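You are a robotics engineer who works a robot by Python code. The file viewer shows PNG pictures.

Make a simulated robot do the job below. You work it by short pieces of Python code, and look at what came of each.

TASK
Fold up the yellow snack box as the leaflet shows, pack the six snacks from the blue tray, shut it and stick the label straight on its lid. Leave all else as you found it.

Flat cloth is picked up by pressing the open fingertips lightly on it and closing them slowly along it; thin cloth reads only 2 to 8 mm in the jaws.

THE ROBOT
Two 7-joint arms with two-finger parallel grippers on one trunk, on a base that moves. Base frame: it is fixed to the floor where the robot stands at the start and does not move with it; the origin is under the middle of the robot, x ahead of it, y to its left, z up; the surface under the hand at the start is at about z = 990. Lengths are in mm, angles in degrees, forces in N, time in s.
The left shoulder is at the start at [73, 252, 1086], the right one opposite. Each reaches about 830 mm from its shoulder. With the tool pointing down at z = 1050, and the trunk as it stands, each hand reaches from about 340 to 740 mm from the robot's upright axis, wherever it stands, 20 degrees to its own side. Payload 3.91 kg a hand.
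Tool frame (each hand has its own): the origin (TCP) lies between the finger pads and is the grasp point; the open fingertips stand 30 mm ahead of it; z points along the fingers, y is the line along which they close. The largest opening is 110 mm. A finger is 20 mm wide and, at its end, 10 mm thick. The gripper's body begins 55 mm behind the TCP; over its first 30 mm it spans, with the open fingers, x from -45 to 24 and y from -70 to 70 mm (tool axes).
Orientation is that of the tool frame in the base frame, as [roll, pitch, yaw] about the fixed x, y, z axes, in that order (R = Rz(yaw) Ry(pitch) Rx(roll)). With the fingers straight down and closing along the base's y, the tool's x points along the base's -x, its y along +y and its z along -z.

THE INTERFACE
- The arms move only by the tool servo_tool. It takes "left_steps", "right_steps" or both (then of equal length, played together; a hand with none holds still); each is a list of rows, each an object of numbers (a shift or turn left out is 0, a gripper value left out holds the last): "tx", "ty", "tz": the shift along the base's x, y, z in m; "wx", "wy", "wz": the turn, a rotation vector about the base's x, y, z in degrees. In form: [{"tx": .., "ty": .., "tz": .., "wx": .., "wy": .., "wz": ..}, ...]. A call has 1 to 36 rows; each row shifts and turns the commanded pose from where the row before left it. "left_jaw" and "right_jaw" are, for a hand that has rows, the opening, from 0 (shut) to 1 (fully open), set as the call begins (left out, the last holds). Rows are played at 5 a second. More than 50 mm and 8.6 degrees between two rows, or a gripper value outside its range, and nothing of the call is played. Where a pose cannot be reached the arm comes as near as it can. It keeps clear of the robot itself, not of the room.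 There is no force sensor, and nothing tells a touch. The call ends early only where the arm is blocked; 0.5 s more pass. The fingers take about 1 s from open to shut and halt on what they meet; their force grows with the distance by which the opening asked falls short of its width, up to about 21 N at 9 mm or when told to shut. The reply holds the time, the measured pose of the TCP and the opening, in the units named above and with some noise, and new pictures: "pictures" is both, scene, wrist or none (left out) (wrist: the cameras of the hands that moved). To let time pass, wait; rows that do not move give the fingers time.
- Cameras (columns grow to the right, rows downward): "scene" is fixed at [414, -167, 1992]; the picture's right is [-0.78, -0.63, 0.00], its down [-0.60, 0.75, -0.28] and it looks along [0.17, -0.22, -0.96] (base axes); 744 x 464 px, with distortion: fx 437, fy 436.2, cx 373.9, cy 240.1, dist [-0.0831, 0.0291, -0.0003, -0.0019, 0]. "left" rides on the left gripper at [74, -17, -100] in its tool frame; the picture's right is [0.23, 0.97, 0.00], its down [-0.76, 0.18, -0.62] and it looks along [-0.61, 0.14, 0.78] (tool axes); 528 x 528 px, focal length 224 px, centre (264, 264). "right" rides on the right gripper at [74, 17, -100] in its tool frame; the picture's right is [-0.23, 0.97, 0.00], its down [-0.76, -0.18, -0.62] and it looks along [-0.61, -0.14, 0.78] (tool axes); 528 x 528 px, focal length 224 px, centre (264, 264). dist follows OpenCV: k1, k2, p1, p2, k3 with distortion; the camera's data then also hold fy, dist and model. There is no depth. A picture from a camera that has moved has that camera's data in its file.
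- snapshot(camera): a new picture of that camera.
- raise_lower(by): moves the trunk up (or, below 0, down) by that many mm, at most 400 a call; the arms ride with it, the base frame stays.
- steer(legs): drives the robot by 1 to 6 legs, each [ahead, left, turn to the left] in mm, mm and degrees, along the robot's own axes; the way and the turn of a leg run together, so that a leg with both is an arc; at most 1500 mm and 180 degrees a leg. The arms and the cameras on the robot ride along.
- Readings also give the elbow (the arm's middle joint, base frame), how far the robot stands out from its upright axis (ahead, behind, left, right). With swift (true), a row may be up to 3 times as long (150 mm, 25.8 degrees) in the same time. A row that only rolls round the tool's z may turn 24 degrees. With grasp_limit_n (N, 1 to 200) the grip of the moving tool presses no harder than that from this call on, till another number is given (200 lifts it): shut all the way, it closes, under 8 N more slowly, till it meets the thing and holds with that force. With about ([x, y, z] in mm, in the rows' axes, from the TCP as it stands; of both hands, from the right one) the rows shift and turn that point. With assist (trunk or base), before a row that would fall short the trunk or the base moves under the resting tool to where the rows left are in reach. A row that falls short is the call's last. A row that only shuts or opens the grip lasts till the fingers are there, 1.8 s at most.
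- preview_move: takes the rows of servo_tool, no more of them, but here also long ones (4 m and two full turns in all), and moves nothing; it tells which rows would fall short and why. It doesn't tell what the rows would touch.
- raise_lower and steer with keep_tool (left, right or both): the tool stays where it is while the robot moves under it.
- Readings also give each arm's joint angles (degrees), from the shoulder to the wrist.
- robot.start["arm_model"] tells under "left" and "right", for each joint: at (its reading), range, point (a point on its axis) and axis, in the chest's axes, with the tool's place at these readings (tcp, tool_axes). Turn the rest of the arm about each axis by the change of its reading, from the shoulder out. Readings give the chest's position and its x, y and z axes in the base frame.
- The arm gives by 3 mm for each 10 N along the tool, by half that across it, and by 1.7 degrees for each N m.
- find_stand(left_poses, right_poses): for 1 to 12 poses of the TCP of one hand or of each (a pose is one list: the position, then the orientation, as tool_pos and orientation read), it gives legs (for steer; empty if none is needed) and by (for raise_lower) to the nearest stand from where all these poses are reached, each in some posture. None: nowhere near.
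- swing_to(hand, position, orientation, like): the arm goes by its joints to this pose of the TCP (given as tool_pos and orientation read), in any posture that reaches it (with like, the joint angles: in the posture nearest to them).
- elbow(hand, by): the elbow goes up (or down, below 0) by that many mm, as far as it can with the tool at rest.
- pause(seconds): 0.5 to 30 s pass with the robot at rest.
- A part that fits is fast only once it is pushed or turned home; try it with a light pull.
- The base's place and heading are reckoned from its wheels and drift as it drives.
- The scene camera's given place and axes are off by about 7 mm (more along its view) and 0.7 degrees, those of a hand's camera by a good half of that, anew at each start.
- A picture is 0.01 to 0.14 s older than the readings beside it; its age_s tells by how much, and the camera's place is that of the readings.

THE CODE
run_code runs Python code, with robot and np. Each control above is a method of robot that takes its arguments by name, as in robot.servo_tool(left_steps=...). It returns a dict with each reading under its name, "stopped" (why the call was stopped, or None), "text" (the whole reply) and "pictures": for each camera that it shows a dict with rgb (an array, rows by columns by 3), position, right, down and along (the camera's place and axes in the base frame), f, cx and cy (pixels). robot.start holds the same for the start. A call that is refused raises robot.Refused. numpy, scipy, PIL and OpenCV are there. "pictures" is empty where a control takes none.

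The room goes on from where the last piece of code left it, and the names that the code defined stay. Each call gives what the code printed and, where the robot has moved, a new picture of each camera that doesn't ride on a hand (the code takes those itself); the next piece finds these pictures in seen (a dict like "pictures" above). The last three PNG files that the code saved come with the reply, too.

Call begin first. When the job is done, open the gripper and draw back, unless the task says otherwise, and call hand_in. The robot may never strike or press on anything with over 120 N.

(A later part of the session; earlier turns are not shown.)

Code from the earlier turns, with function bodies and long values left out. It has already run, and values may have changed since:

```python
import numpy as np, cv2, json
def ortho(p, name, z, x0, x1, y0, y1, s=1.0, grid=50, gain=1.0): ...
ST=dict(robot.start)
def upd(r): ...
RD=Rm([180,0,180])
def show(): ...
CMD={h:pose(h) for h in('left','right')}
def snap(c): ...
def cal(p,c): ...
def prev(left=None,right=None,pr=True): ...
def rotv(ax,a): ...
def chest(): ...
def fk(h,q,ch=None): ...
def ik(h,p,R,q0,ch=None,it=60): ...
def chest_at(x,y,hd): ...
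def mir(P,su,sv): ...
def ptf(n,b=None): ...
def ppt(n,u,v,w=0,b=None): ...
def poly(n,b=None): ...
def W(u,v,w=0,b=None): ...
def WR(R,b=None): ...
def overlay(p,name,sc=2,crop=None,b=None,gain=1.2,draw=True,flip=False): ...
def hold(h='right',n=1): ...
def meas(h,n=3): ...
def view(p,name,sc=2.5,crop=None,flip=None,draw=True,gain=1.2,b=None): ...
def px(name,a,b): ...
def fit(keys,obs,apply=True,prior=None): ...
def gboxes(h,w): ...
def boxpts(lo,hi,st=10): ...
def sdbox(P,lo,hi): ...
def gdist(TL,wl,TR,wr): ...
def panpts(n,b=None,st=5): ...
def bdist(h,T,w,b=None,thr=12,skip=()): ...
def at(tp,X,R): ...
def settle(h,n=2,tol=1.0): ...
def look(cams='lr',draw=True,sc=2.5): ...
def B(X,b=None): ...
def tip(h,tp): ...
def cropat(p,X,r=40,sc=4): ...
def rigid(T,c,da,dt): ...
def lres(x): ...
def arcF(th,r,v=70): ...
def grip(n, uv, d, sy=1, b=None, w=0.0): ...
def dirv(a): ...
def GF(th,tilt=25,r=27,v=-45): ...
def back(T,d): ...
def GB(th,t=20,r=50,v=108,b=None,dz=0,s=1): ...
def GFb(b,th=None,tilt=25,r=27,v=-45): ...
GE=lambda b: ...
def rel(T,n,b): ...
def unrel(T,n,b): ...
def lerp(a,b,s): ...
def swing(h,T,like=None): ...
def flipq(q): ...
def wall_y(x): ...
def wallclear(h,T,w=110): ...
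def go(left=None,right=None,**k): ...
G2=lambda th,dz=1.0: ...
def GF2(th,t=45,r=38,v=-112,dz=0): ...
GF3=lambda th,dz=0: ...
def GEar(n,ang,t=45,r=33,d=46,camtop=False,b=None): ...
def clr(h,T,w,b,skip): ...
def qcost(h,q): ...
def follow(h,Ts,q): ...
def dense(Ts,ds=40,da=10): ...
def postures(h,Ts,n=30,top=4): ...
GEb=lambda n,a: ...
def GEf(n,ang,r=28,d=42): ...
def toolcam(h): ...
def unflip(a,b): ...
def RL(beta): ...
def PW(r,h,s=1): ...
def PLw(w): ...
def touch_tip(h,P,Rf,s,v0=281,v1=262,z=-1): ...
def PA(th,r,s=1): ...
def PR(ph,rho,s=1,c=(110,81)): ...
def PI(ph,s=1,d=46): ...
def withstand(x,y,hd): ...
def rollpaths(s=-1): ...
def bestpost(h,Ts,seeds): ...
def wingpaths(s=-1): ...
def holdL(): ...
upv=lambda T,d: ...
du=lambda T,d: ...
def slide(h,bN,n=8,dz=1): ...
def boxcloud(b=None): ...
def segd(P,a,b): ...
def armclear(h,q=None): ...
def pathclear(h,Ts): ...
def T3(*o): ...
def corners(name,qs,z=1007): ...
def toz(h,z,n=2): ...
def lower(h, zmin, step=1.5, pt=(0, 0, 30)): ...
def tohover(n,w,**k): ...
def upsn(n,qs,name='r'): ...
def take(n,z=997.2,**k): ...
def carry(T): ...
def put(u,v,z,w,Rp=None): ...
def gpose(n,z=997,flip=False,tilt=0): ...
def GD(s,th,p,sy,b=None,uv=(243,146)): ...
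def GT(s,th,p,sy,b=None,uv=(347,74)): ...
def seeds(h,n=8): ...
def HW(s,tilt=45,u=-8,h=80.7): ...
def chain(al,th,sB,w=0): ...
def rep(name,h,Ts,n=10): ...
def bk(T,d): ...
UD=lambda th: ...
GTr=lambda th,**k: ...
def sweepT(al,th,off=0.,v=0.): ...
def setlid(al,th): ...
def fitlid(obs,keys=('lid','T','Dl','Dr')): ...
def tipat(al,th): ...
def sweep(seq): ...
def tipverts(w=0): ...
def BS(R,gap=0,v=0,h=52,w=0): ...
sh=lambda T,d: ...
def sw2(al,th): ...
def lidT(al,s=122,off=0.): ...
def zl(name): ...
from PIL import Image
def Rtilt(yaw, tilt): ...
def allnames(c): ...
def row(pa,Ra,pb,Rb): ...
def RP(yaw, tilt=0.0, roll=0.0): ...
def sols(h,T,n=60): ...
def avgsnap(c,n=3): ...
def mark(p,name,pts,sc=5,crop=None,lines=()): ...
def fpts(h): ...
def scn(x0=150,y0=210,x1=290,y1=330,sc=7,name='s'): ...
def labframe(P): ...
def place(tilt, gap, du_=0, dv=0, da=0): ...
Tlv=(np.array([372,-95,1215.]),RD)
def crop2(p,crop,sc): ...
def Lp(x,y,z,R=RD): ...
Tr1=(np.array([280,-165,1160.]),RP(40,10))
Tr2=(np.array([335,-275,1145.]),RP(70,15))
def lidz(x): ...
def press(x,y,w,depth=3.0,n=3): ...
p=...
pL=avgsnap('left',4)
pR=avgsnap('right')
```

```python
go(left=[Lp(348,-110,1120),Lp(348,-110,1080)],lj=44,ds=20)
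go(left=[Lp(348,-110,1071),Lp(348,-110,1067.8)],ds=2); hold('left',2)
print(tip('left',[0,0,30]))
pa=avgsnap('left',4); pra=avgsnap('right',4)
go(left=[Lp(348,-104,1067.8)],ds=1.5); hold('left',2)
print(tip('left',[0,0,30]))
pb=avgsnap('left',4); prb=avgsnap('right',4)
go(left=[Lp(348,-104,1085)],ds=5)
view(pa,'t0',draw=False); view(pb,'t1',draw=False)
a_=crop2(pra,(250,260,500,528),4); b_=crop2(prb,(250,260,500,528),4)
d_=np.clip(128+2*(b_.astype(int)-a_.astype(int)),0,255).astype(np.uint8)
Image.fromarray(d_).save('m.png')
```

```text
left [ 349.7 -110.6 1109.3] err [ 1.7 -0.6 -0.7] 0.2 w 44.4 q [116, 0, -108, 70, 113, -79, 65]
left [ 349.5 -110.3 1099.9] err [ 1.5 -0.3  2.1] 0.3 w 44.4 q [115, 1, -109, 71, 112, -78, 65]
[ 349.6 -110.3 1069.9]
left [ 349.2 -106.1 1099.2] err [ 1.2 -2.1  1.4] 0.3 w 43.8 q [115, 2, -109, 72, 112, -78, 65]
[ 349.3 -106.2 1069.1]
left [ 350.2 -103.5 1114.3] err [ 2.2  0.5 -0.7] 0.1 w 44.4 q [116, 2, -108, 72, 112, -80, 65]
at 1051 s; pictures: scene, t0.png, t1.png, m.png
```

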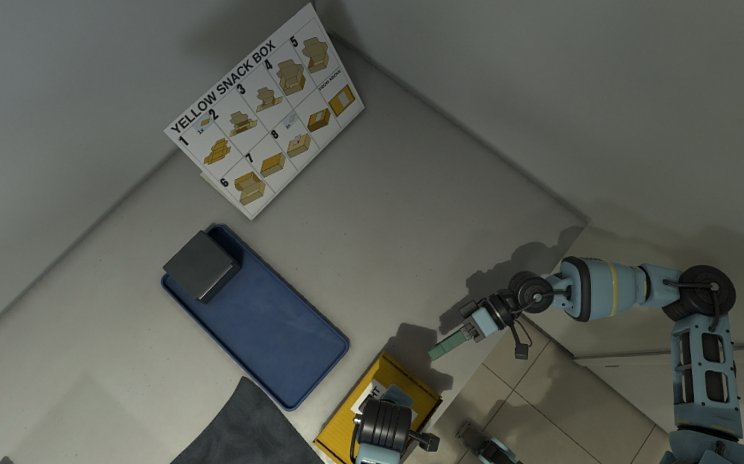

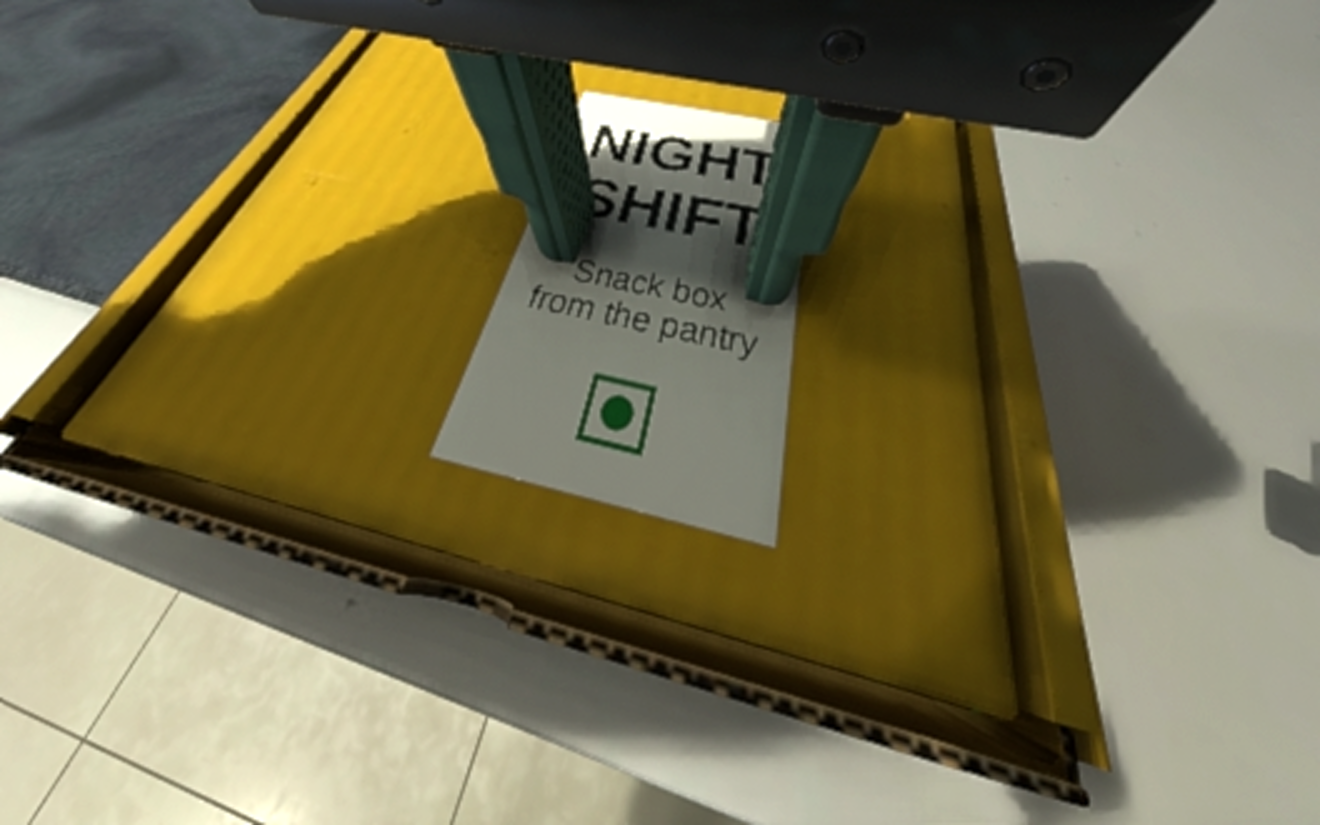

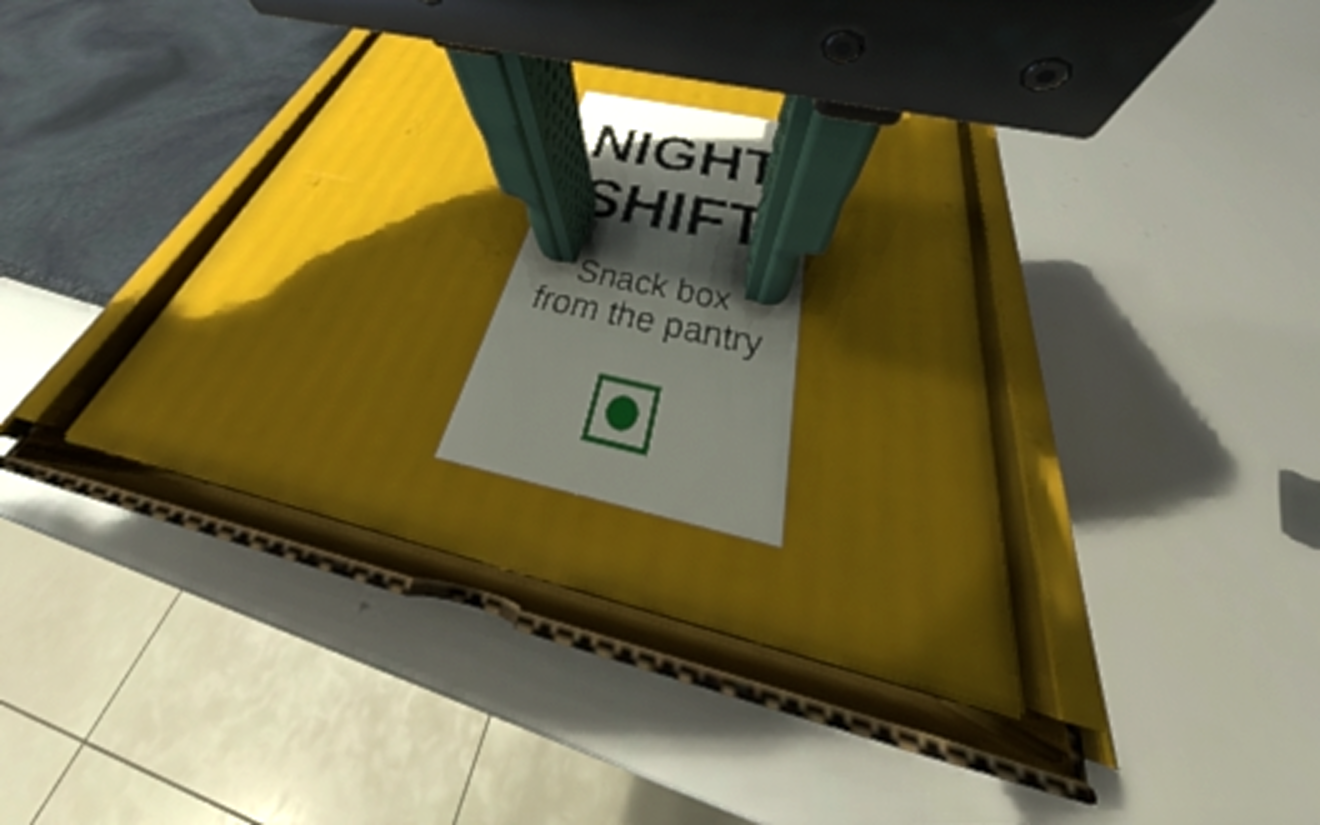

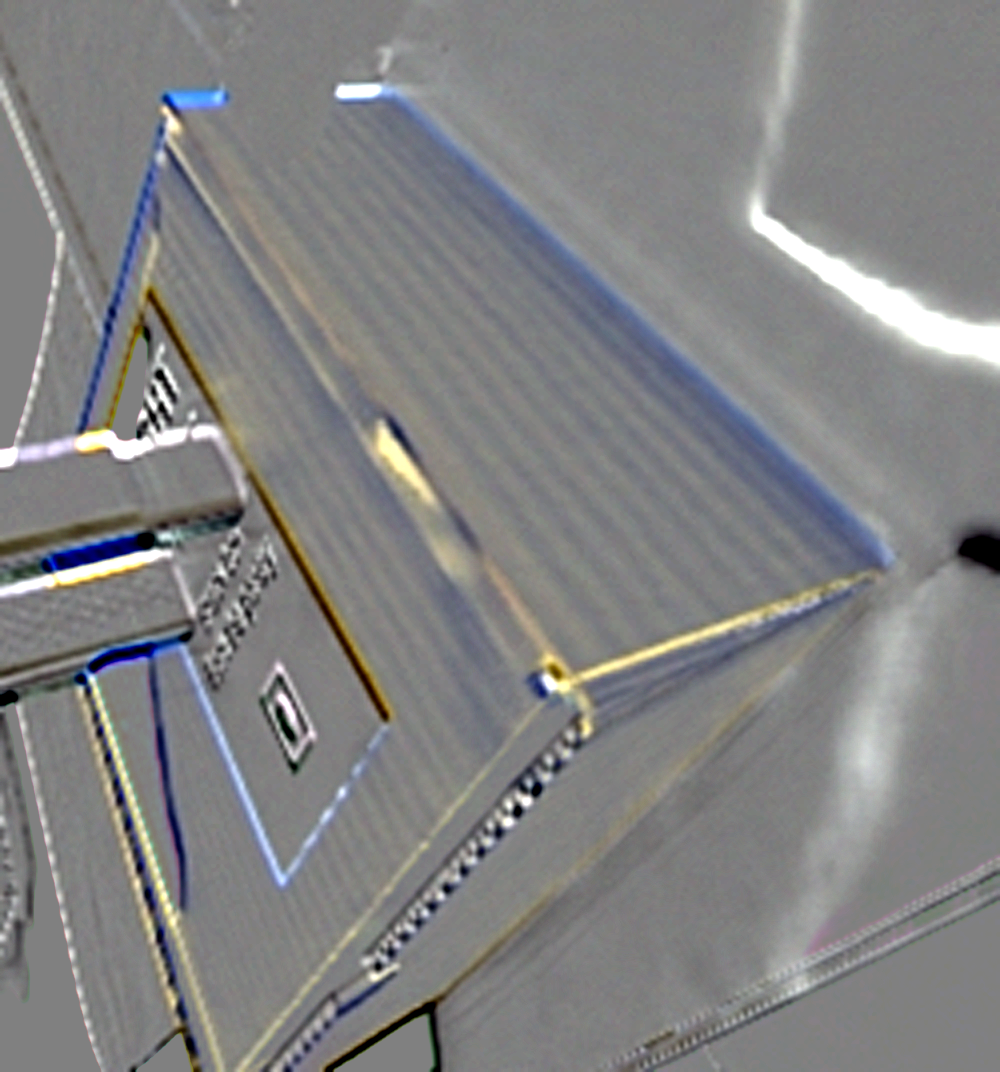

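```python
Wp=[Lp(348,-104,1100),Lp(245,-87,1100),Lp(245,-87,1052)]
if prev(left=Wp+[Lp(266,-87,1052)]):
    go(left=Wp[:2],lj=70,ds=20); hold('left',1)
    go(left=Wp[2:],ds=10); hold('left',2)
    print(tip('left',[0,0,30]))
    pa=avgsnap('left',3); view(pa,'t0',draw=False); pra=avgsnap('right',3); view(pra,'r',draw=False)
```

```text
every row is in reach
left [ 246.6  -88.2 1129.6] err [ 1.6 -1.2 -0.4] 0.2 w 70.3 q [123, 10, -107, 100, 113, -75, 83]
left [ 246.5  -88.1 1081.1] err [ 1.5 -1.1 -0.9] 0.1 w 70.3 q [119, 9, -111, 100, 108, -70, 84]
[ 246.5   -88.05 1051.1 ]
at 1056 s; pictures: scene, t0.png, r.png
```

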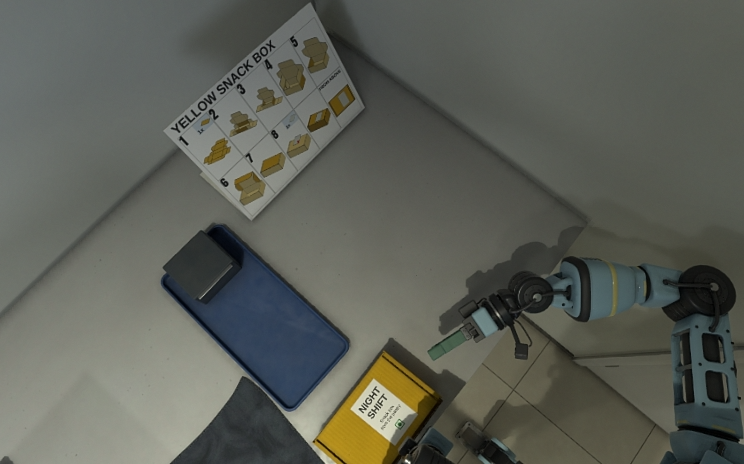

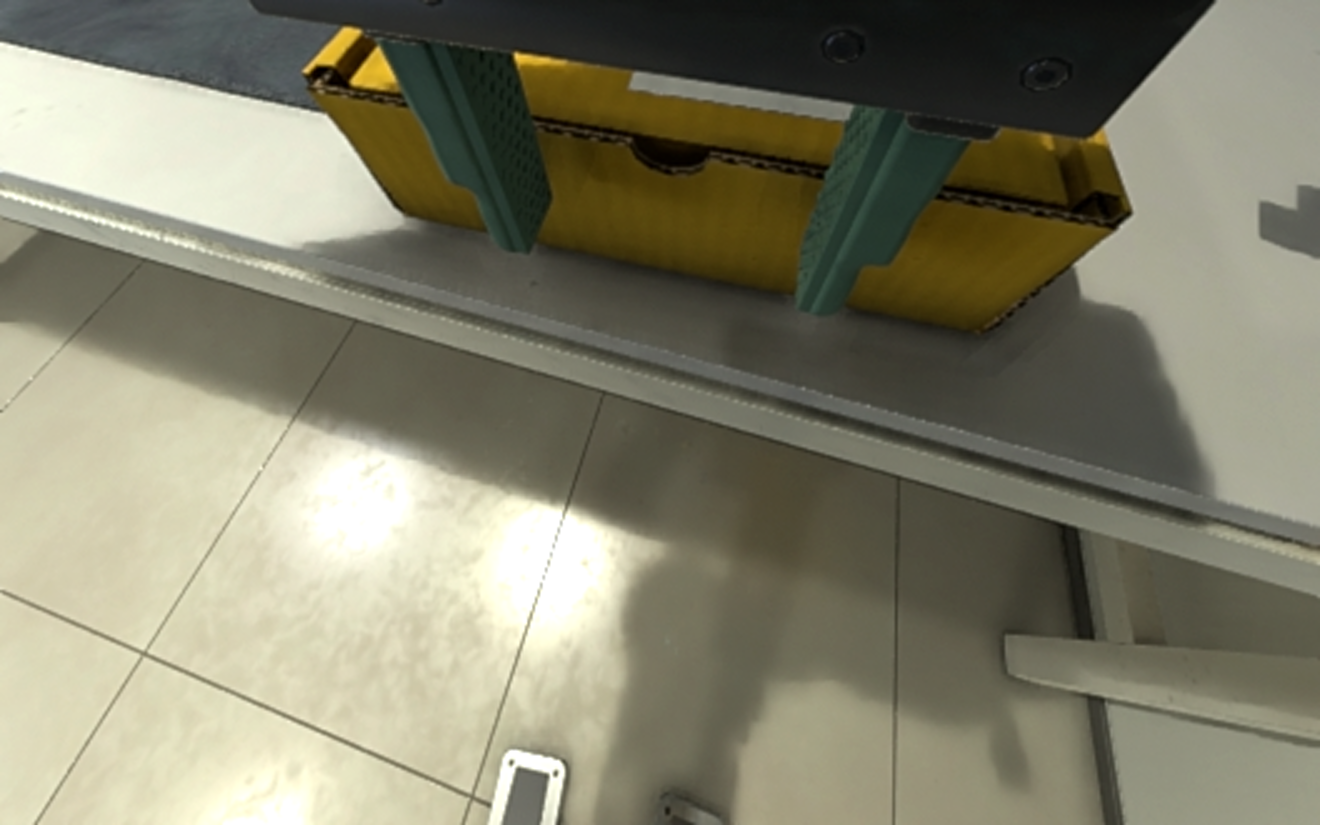

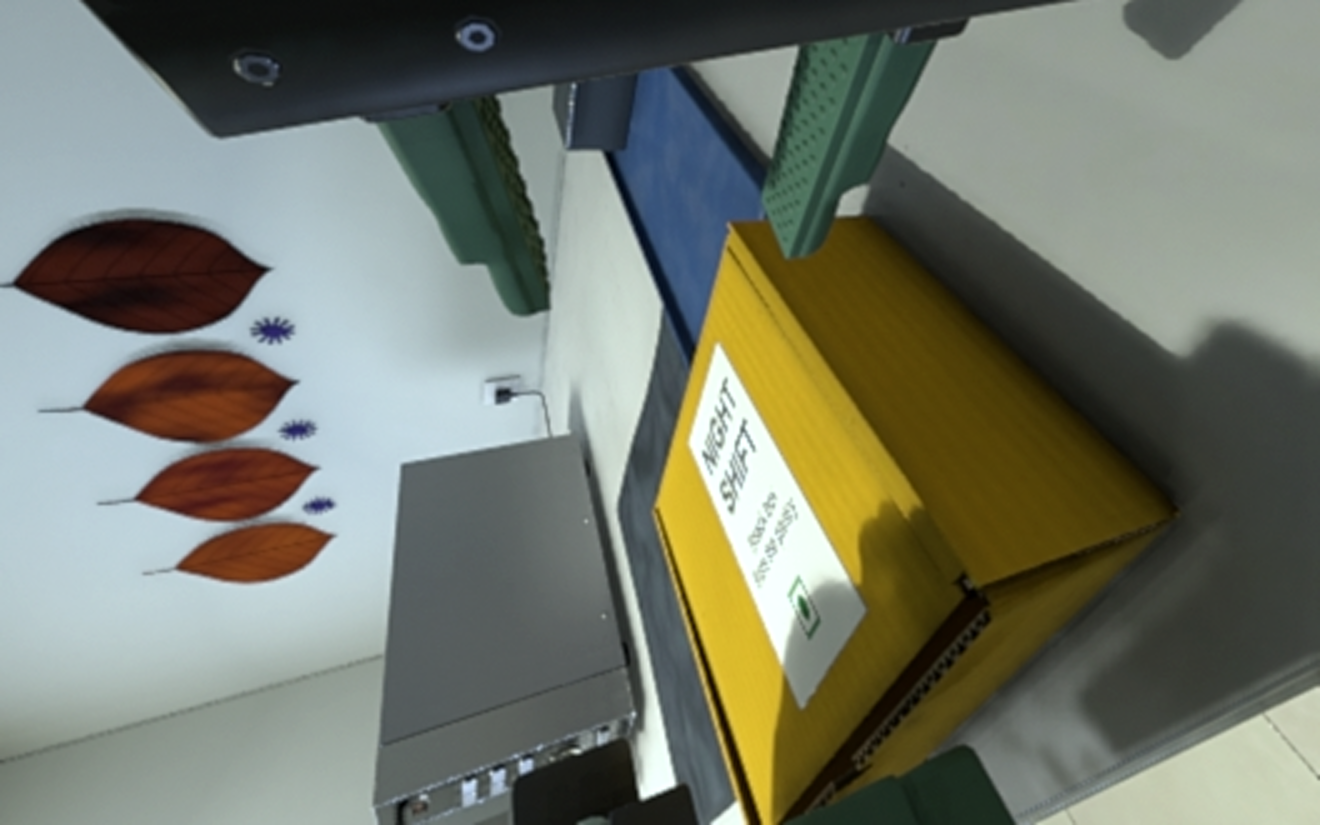

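```python
cr=(320,380,440,528)
strip=[crop2(pra,cr,3)]
for x_ in (257,261,265):
    go(left=[Lp(x_,-87,1052)],ds=2.5,quiet=True); hold('left',2)
    print(np.round(tip('left',[0,0,30]),1))
    strip.append(crop2(avgsnap('right',2),cr,3))
Image.fromarray(np.hstack(strip)).save('m.png')
pb=avgsnap('left',3); view(pb,'t1',draw=False)
```

```text
[ 257.8  -87.5 1050.4]
[ 261.3  -87.2 1049.3]
[ 266.3  -88.  1049.8]
at 1060 s; pictures: scene, m.png, t1.png
```

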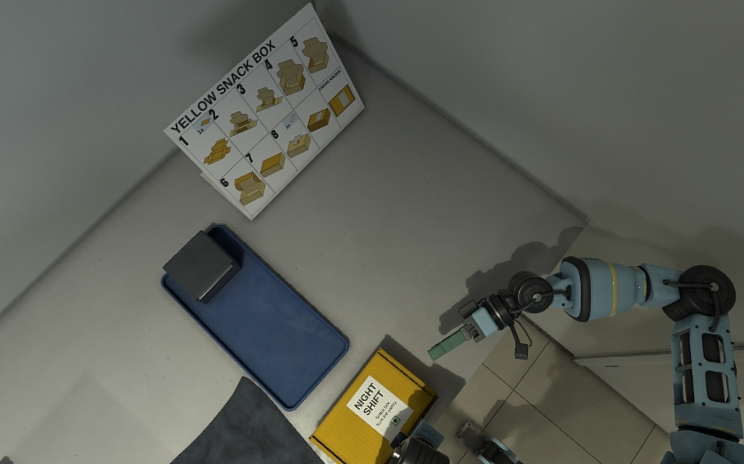

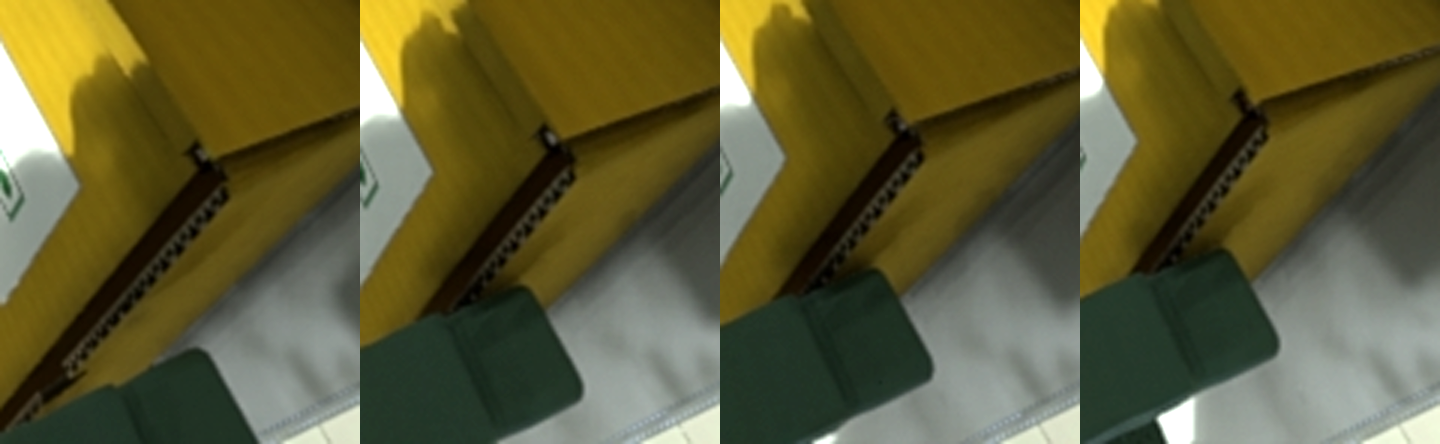

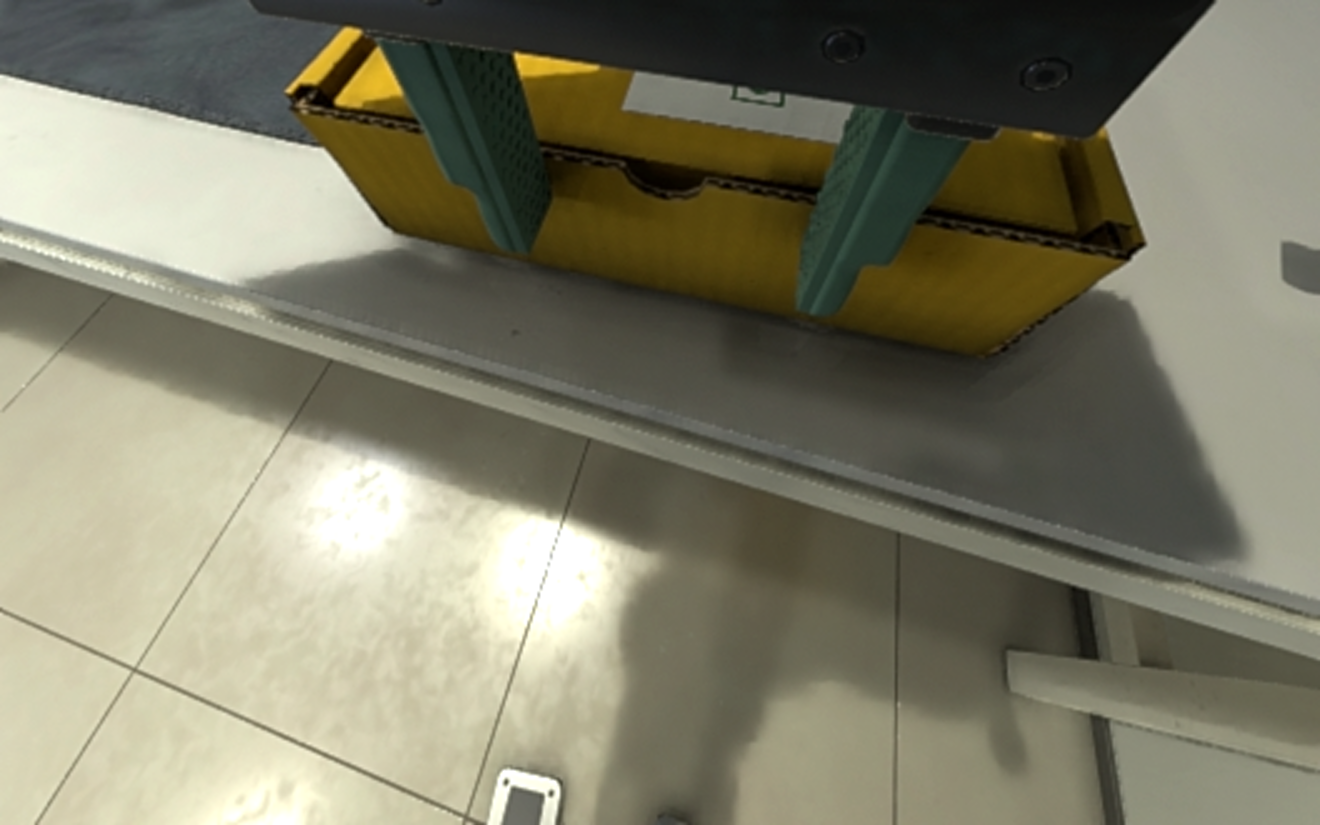

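```python
go(left=[Lp(256,-87,1052),Lp(256,-75,1052)],ds=6)
Rr=RP(78,45)
def Rp_(z): return at([0,-9,28],[392,-163,z],Rr)
Wr=[Rp_(1110),Rp_(1080)]
print(np.round(Wr[0][0]))
ok=prev(right=Wr+[Rp_(1064)])
q=follow('right',dense([CMD['right']]+Wr),np.array(ST['right_joint angles']))
print(None if q is None else [(np.round(fk('right',x)[2][3]).tolist(),np.round(x).tolist()) for x in q[::3]])
```

```text
left [ 256.2  -74.5 1080.5] err [ 0.2  0.5 -1.5] 0.1 w 70.2 q [118, 11, -111, 100, 108, -71, 82]
[ 389. -176. 1136.]
every row is in reach
[([23.0, -628.0, 1220.0], [82.0, 69.0, -81.0, 110.0, -31.0, 30.0, -162.0]), ([118.0, -551.0, 1323.0], [117.0, 47.0, -116.0, 99.0, -38.0, 34.0, -144.0])]
at 1061 s; pictures: scene
```

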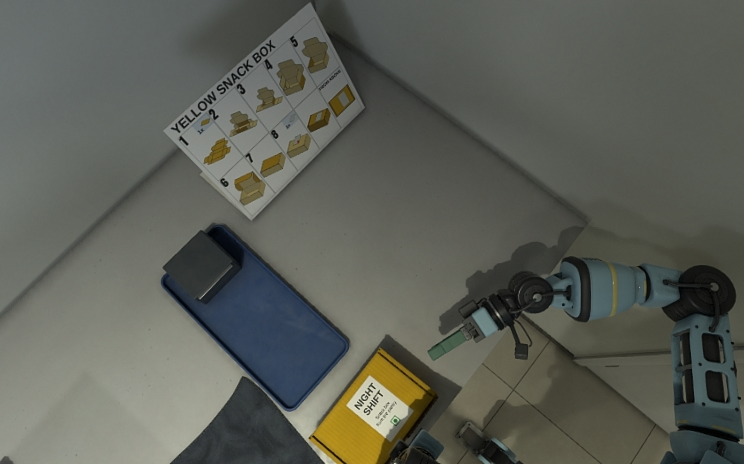

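```python
go(right=Wr,rj=0,ds=15); hold('right',2)
print(tip('right',[0,-9,28]))
pR=avgsnap('right',3); view(pR,'r',draw=False)
```

```text
right [ 386.9 -176.5 1106.2] err [-2.3 -0.4  0. ] 0.3 w 0.0 q [104, 42, -102, 93, -58, 44, -131]
[ 389.74 -163.83 1079.74]
at 1064 s; pictures: scene, r.png
```

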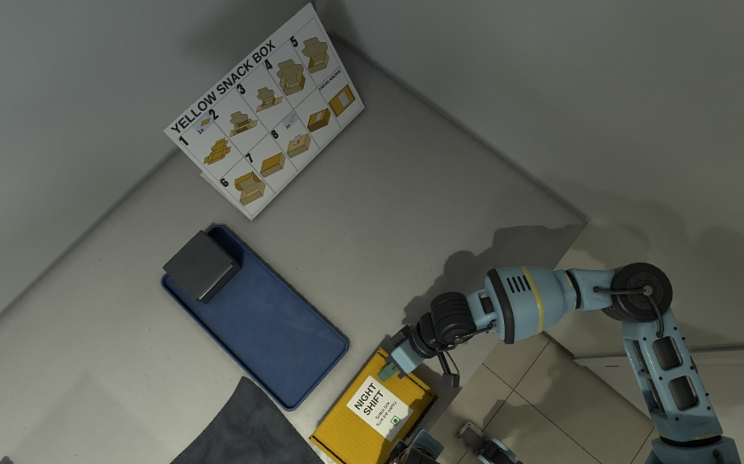

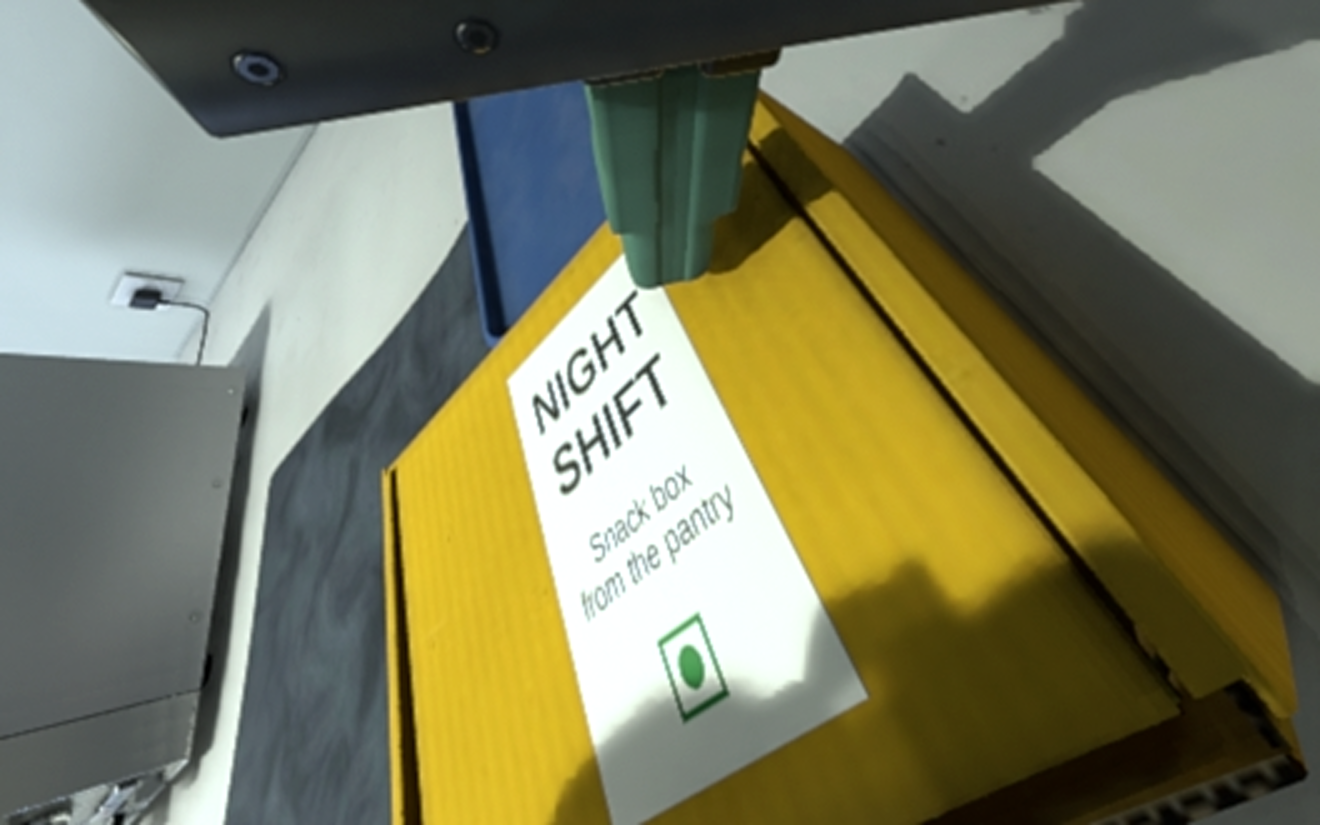

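```python
go(left=[Lp(256,-122,1052)],lj=24,ds=12)
go(right=[Rp_(1072),Rp_(1065.5)],ds=2.5); hold('right',2)
print('right tip',np.round(tip('right',[0,-9,28]),1))
cr=(380,400,528,528)
strip=[crop2(avgsnap('right',2),cr,3)]
for x_ in (264,268):
    go(left=[Lp(x_,-122,1052)],ds=2.5,quiet=True); hold('left',2)
    print(np.round(tip('left',[0,0,30]),1),np.round(tip('right',[0,-9,28]),1))
    strip.append(crop2(avgsnap('right',2),cr,3))
Image.fromarray(np.hstack(strip)).save('m.png')
pb=avgsnap('left',3); view(pb,'t1',draw=False)
```

```text
left [ 256.8 -123.9 1079.9] err [ 0.8 -1.9 -2.1] 0.1 w 24.0 q [118, 3, -110, 92, 110, -72, 83]
right [ 387.6 -177.2 1095.7] err [-1.6 -1.1  4. ] 0.3 w 0.0 q [104, 42, -103, 93, -57, 43, -132]
right tip [ 390.5 -163.9 1069.5]
[ 264.  -122.2 1051.6] [ 390.5 -163.9 1069.6]
[ 268.  -121.5 1050.8] [ 390.5 -163.8 1069.6]
at 1070 s; pictures: scene, m.png, t1.png
```

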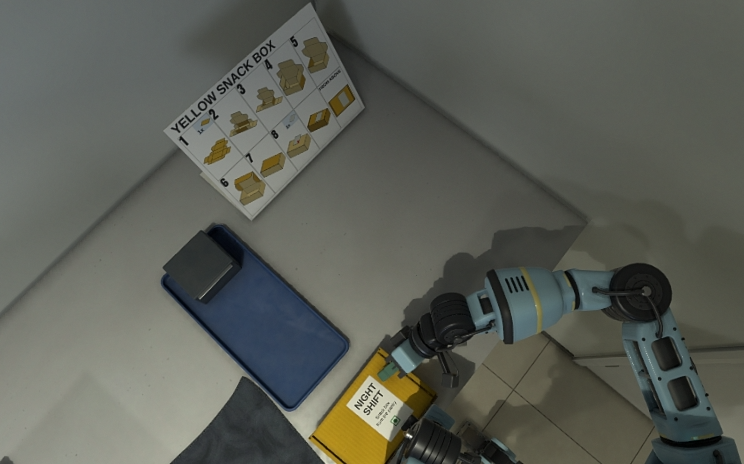

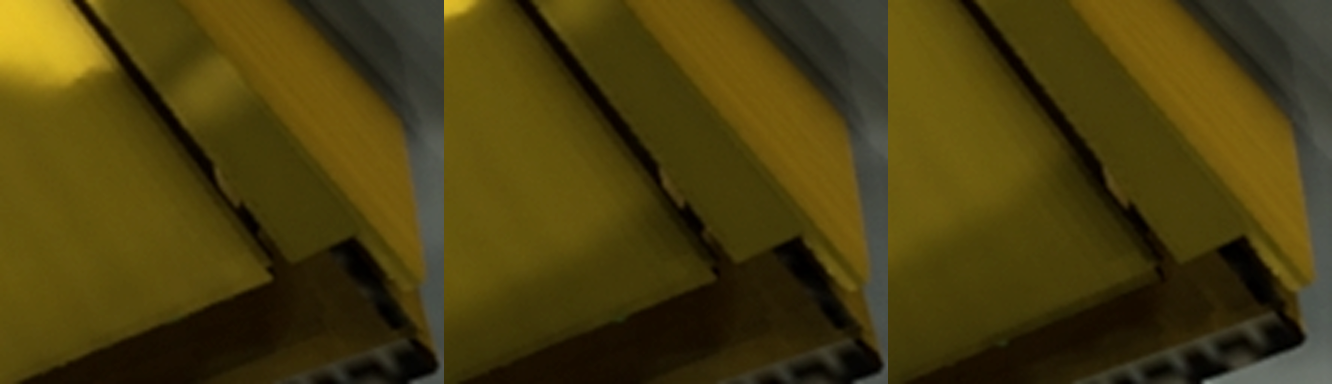

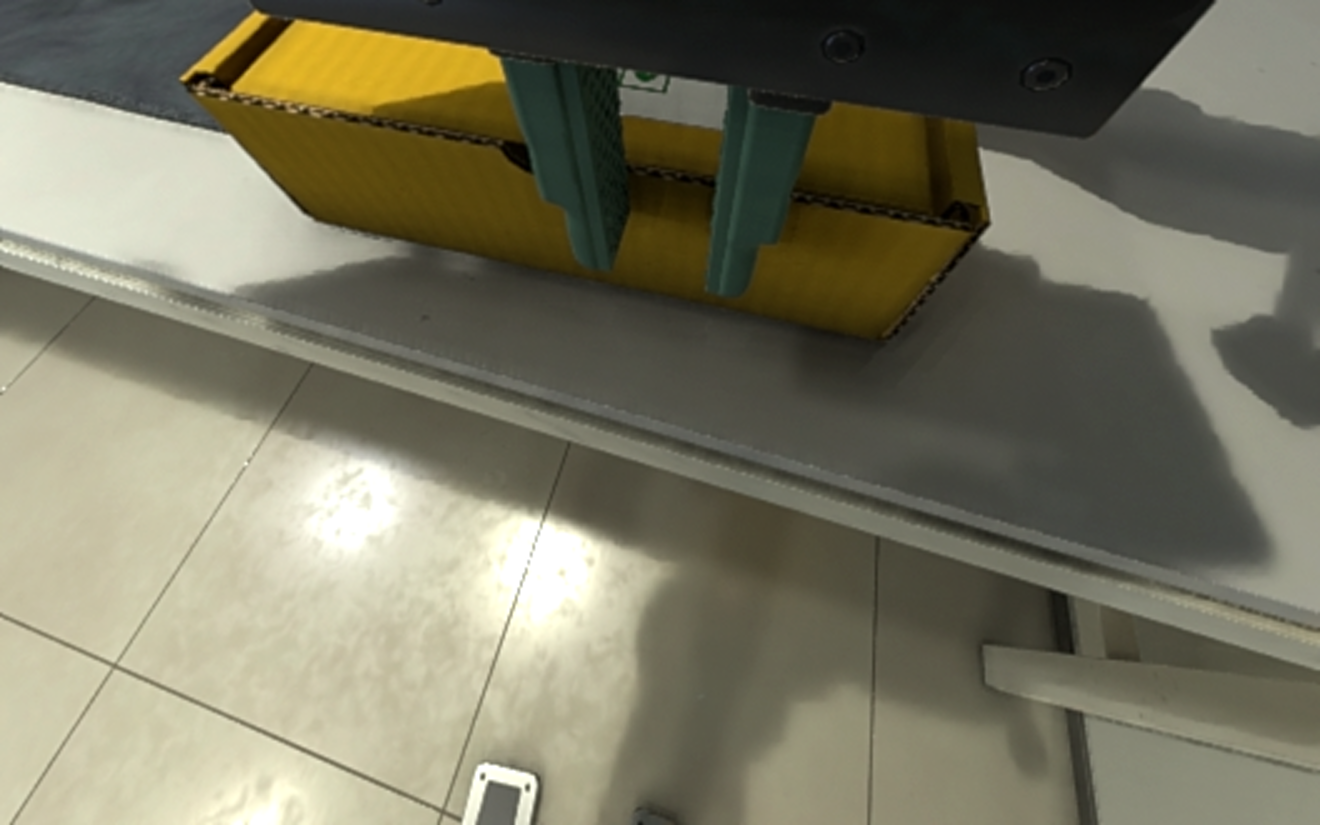

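```python
strip=[strip[0]]
go(left=[Lp(271.5,-122,1052)],ds=2,quiet=True); hold('left',4)
print(np.round(tip('left',[0,0,30]),1),np.round(tip('right',[0,-9,28]),1))
strip.append(crop2(avgsnap('right',2),cr,3))
pb=avgsnap('left',3); view(pb,'t1',draw=False)
go(left=[Lp(256,-122,1052)],ds=4,quiet=True); hold('left',3)
strip.append(crop2(avgsnap('right',2),cr,3))
Image.fromarray(np.hstack(strip)).save('m.png')
```

```text
[ 271.7 -121.2 1050.6] [ 392.1 -162.7 1070.2]
at 1074 s; pictures: scene, t1.png, m.png
```

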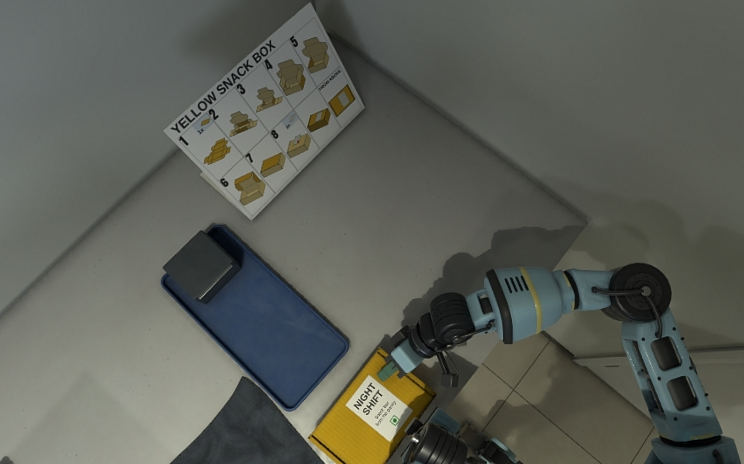

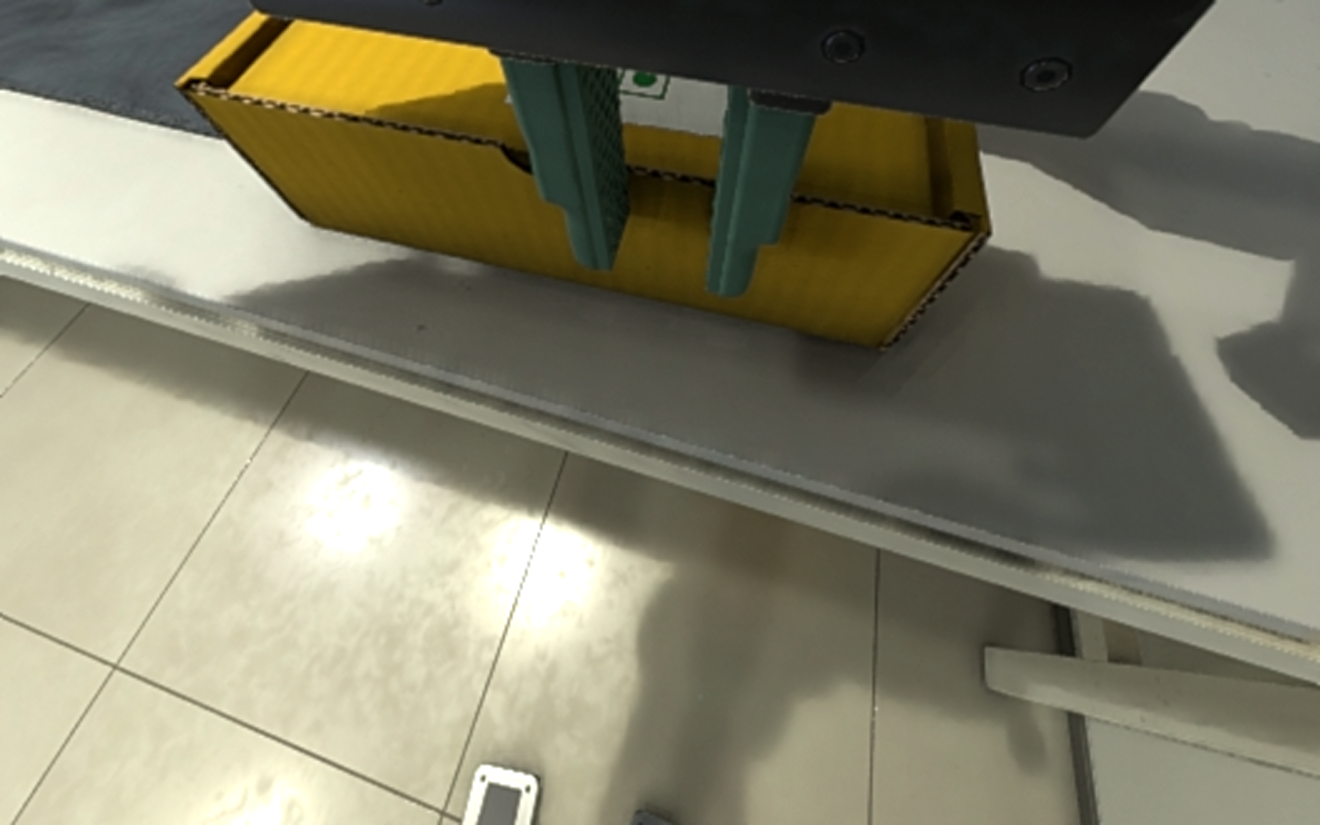

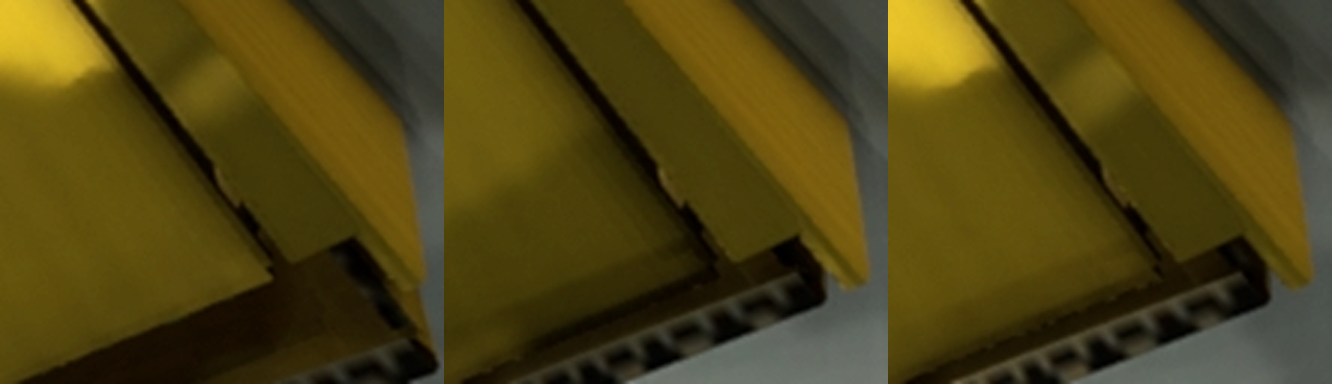

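```python
go(right=[Rp_(1085)],ds=5)
go(right=[Rp_(1120),Tr2],ds=20,rj=110)
go(left=[Lp(256,-122,1110)],ds=20)
go(left=[(np.array([380,-92,1215.]),RD)],lj=110,ds=25); hold('left',2)
upd(robot.pause(seconds=10))
pL=avgsnap('left',4); o=ortho(pL,'o.png',1069.5,260,445,-215,35,s=5.0,grid=50,gain=1.5)
pR=avgsnap('right'); view(pR,'r',draw=False); view(pL,'l0',draw=False)
```

```text
right [ 387.1 -176.9 1109.6] err [-2.1 -0.8 -1.6] 0.4 w 0.0 q [106, 42, -103, 93, -57, 44, -131]
right [ 334.2 -275.8 1143.2] err [-0.8 -0.8 -1.8] 0.3 w 109.9 q [81, 69, -80, 110, -32, 31, -161]
left [ 257.2 -123.4 1136.7] err [ 1.2 -1.4 -3.3] 0.2 w 24.0 q [122, 4, -105, 91, 114, -77, 80]
left [ 382.9  -91.9 1212.8] err [ 2.9  0.1 -2.2] 0.3 w 110.1 q [120, -1, -102, 55, 116, -93, 54]
at 1091 s; pictures: scene, o.png, r.png, l0.png
```

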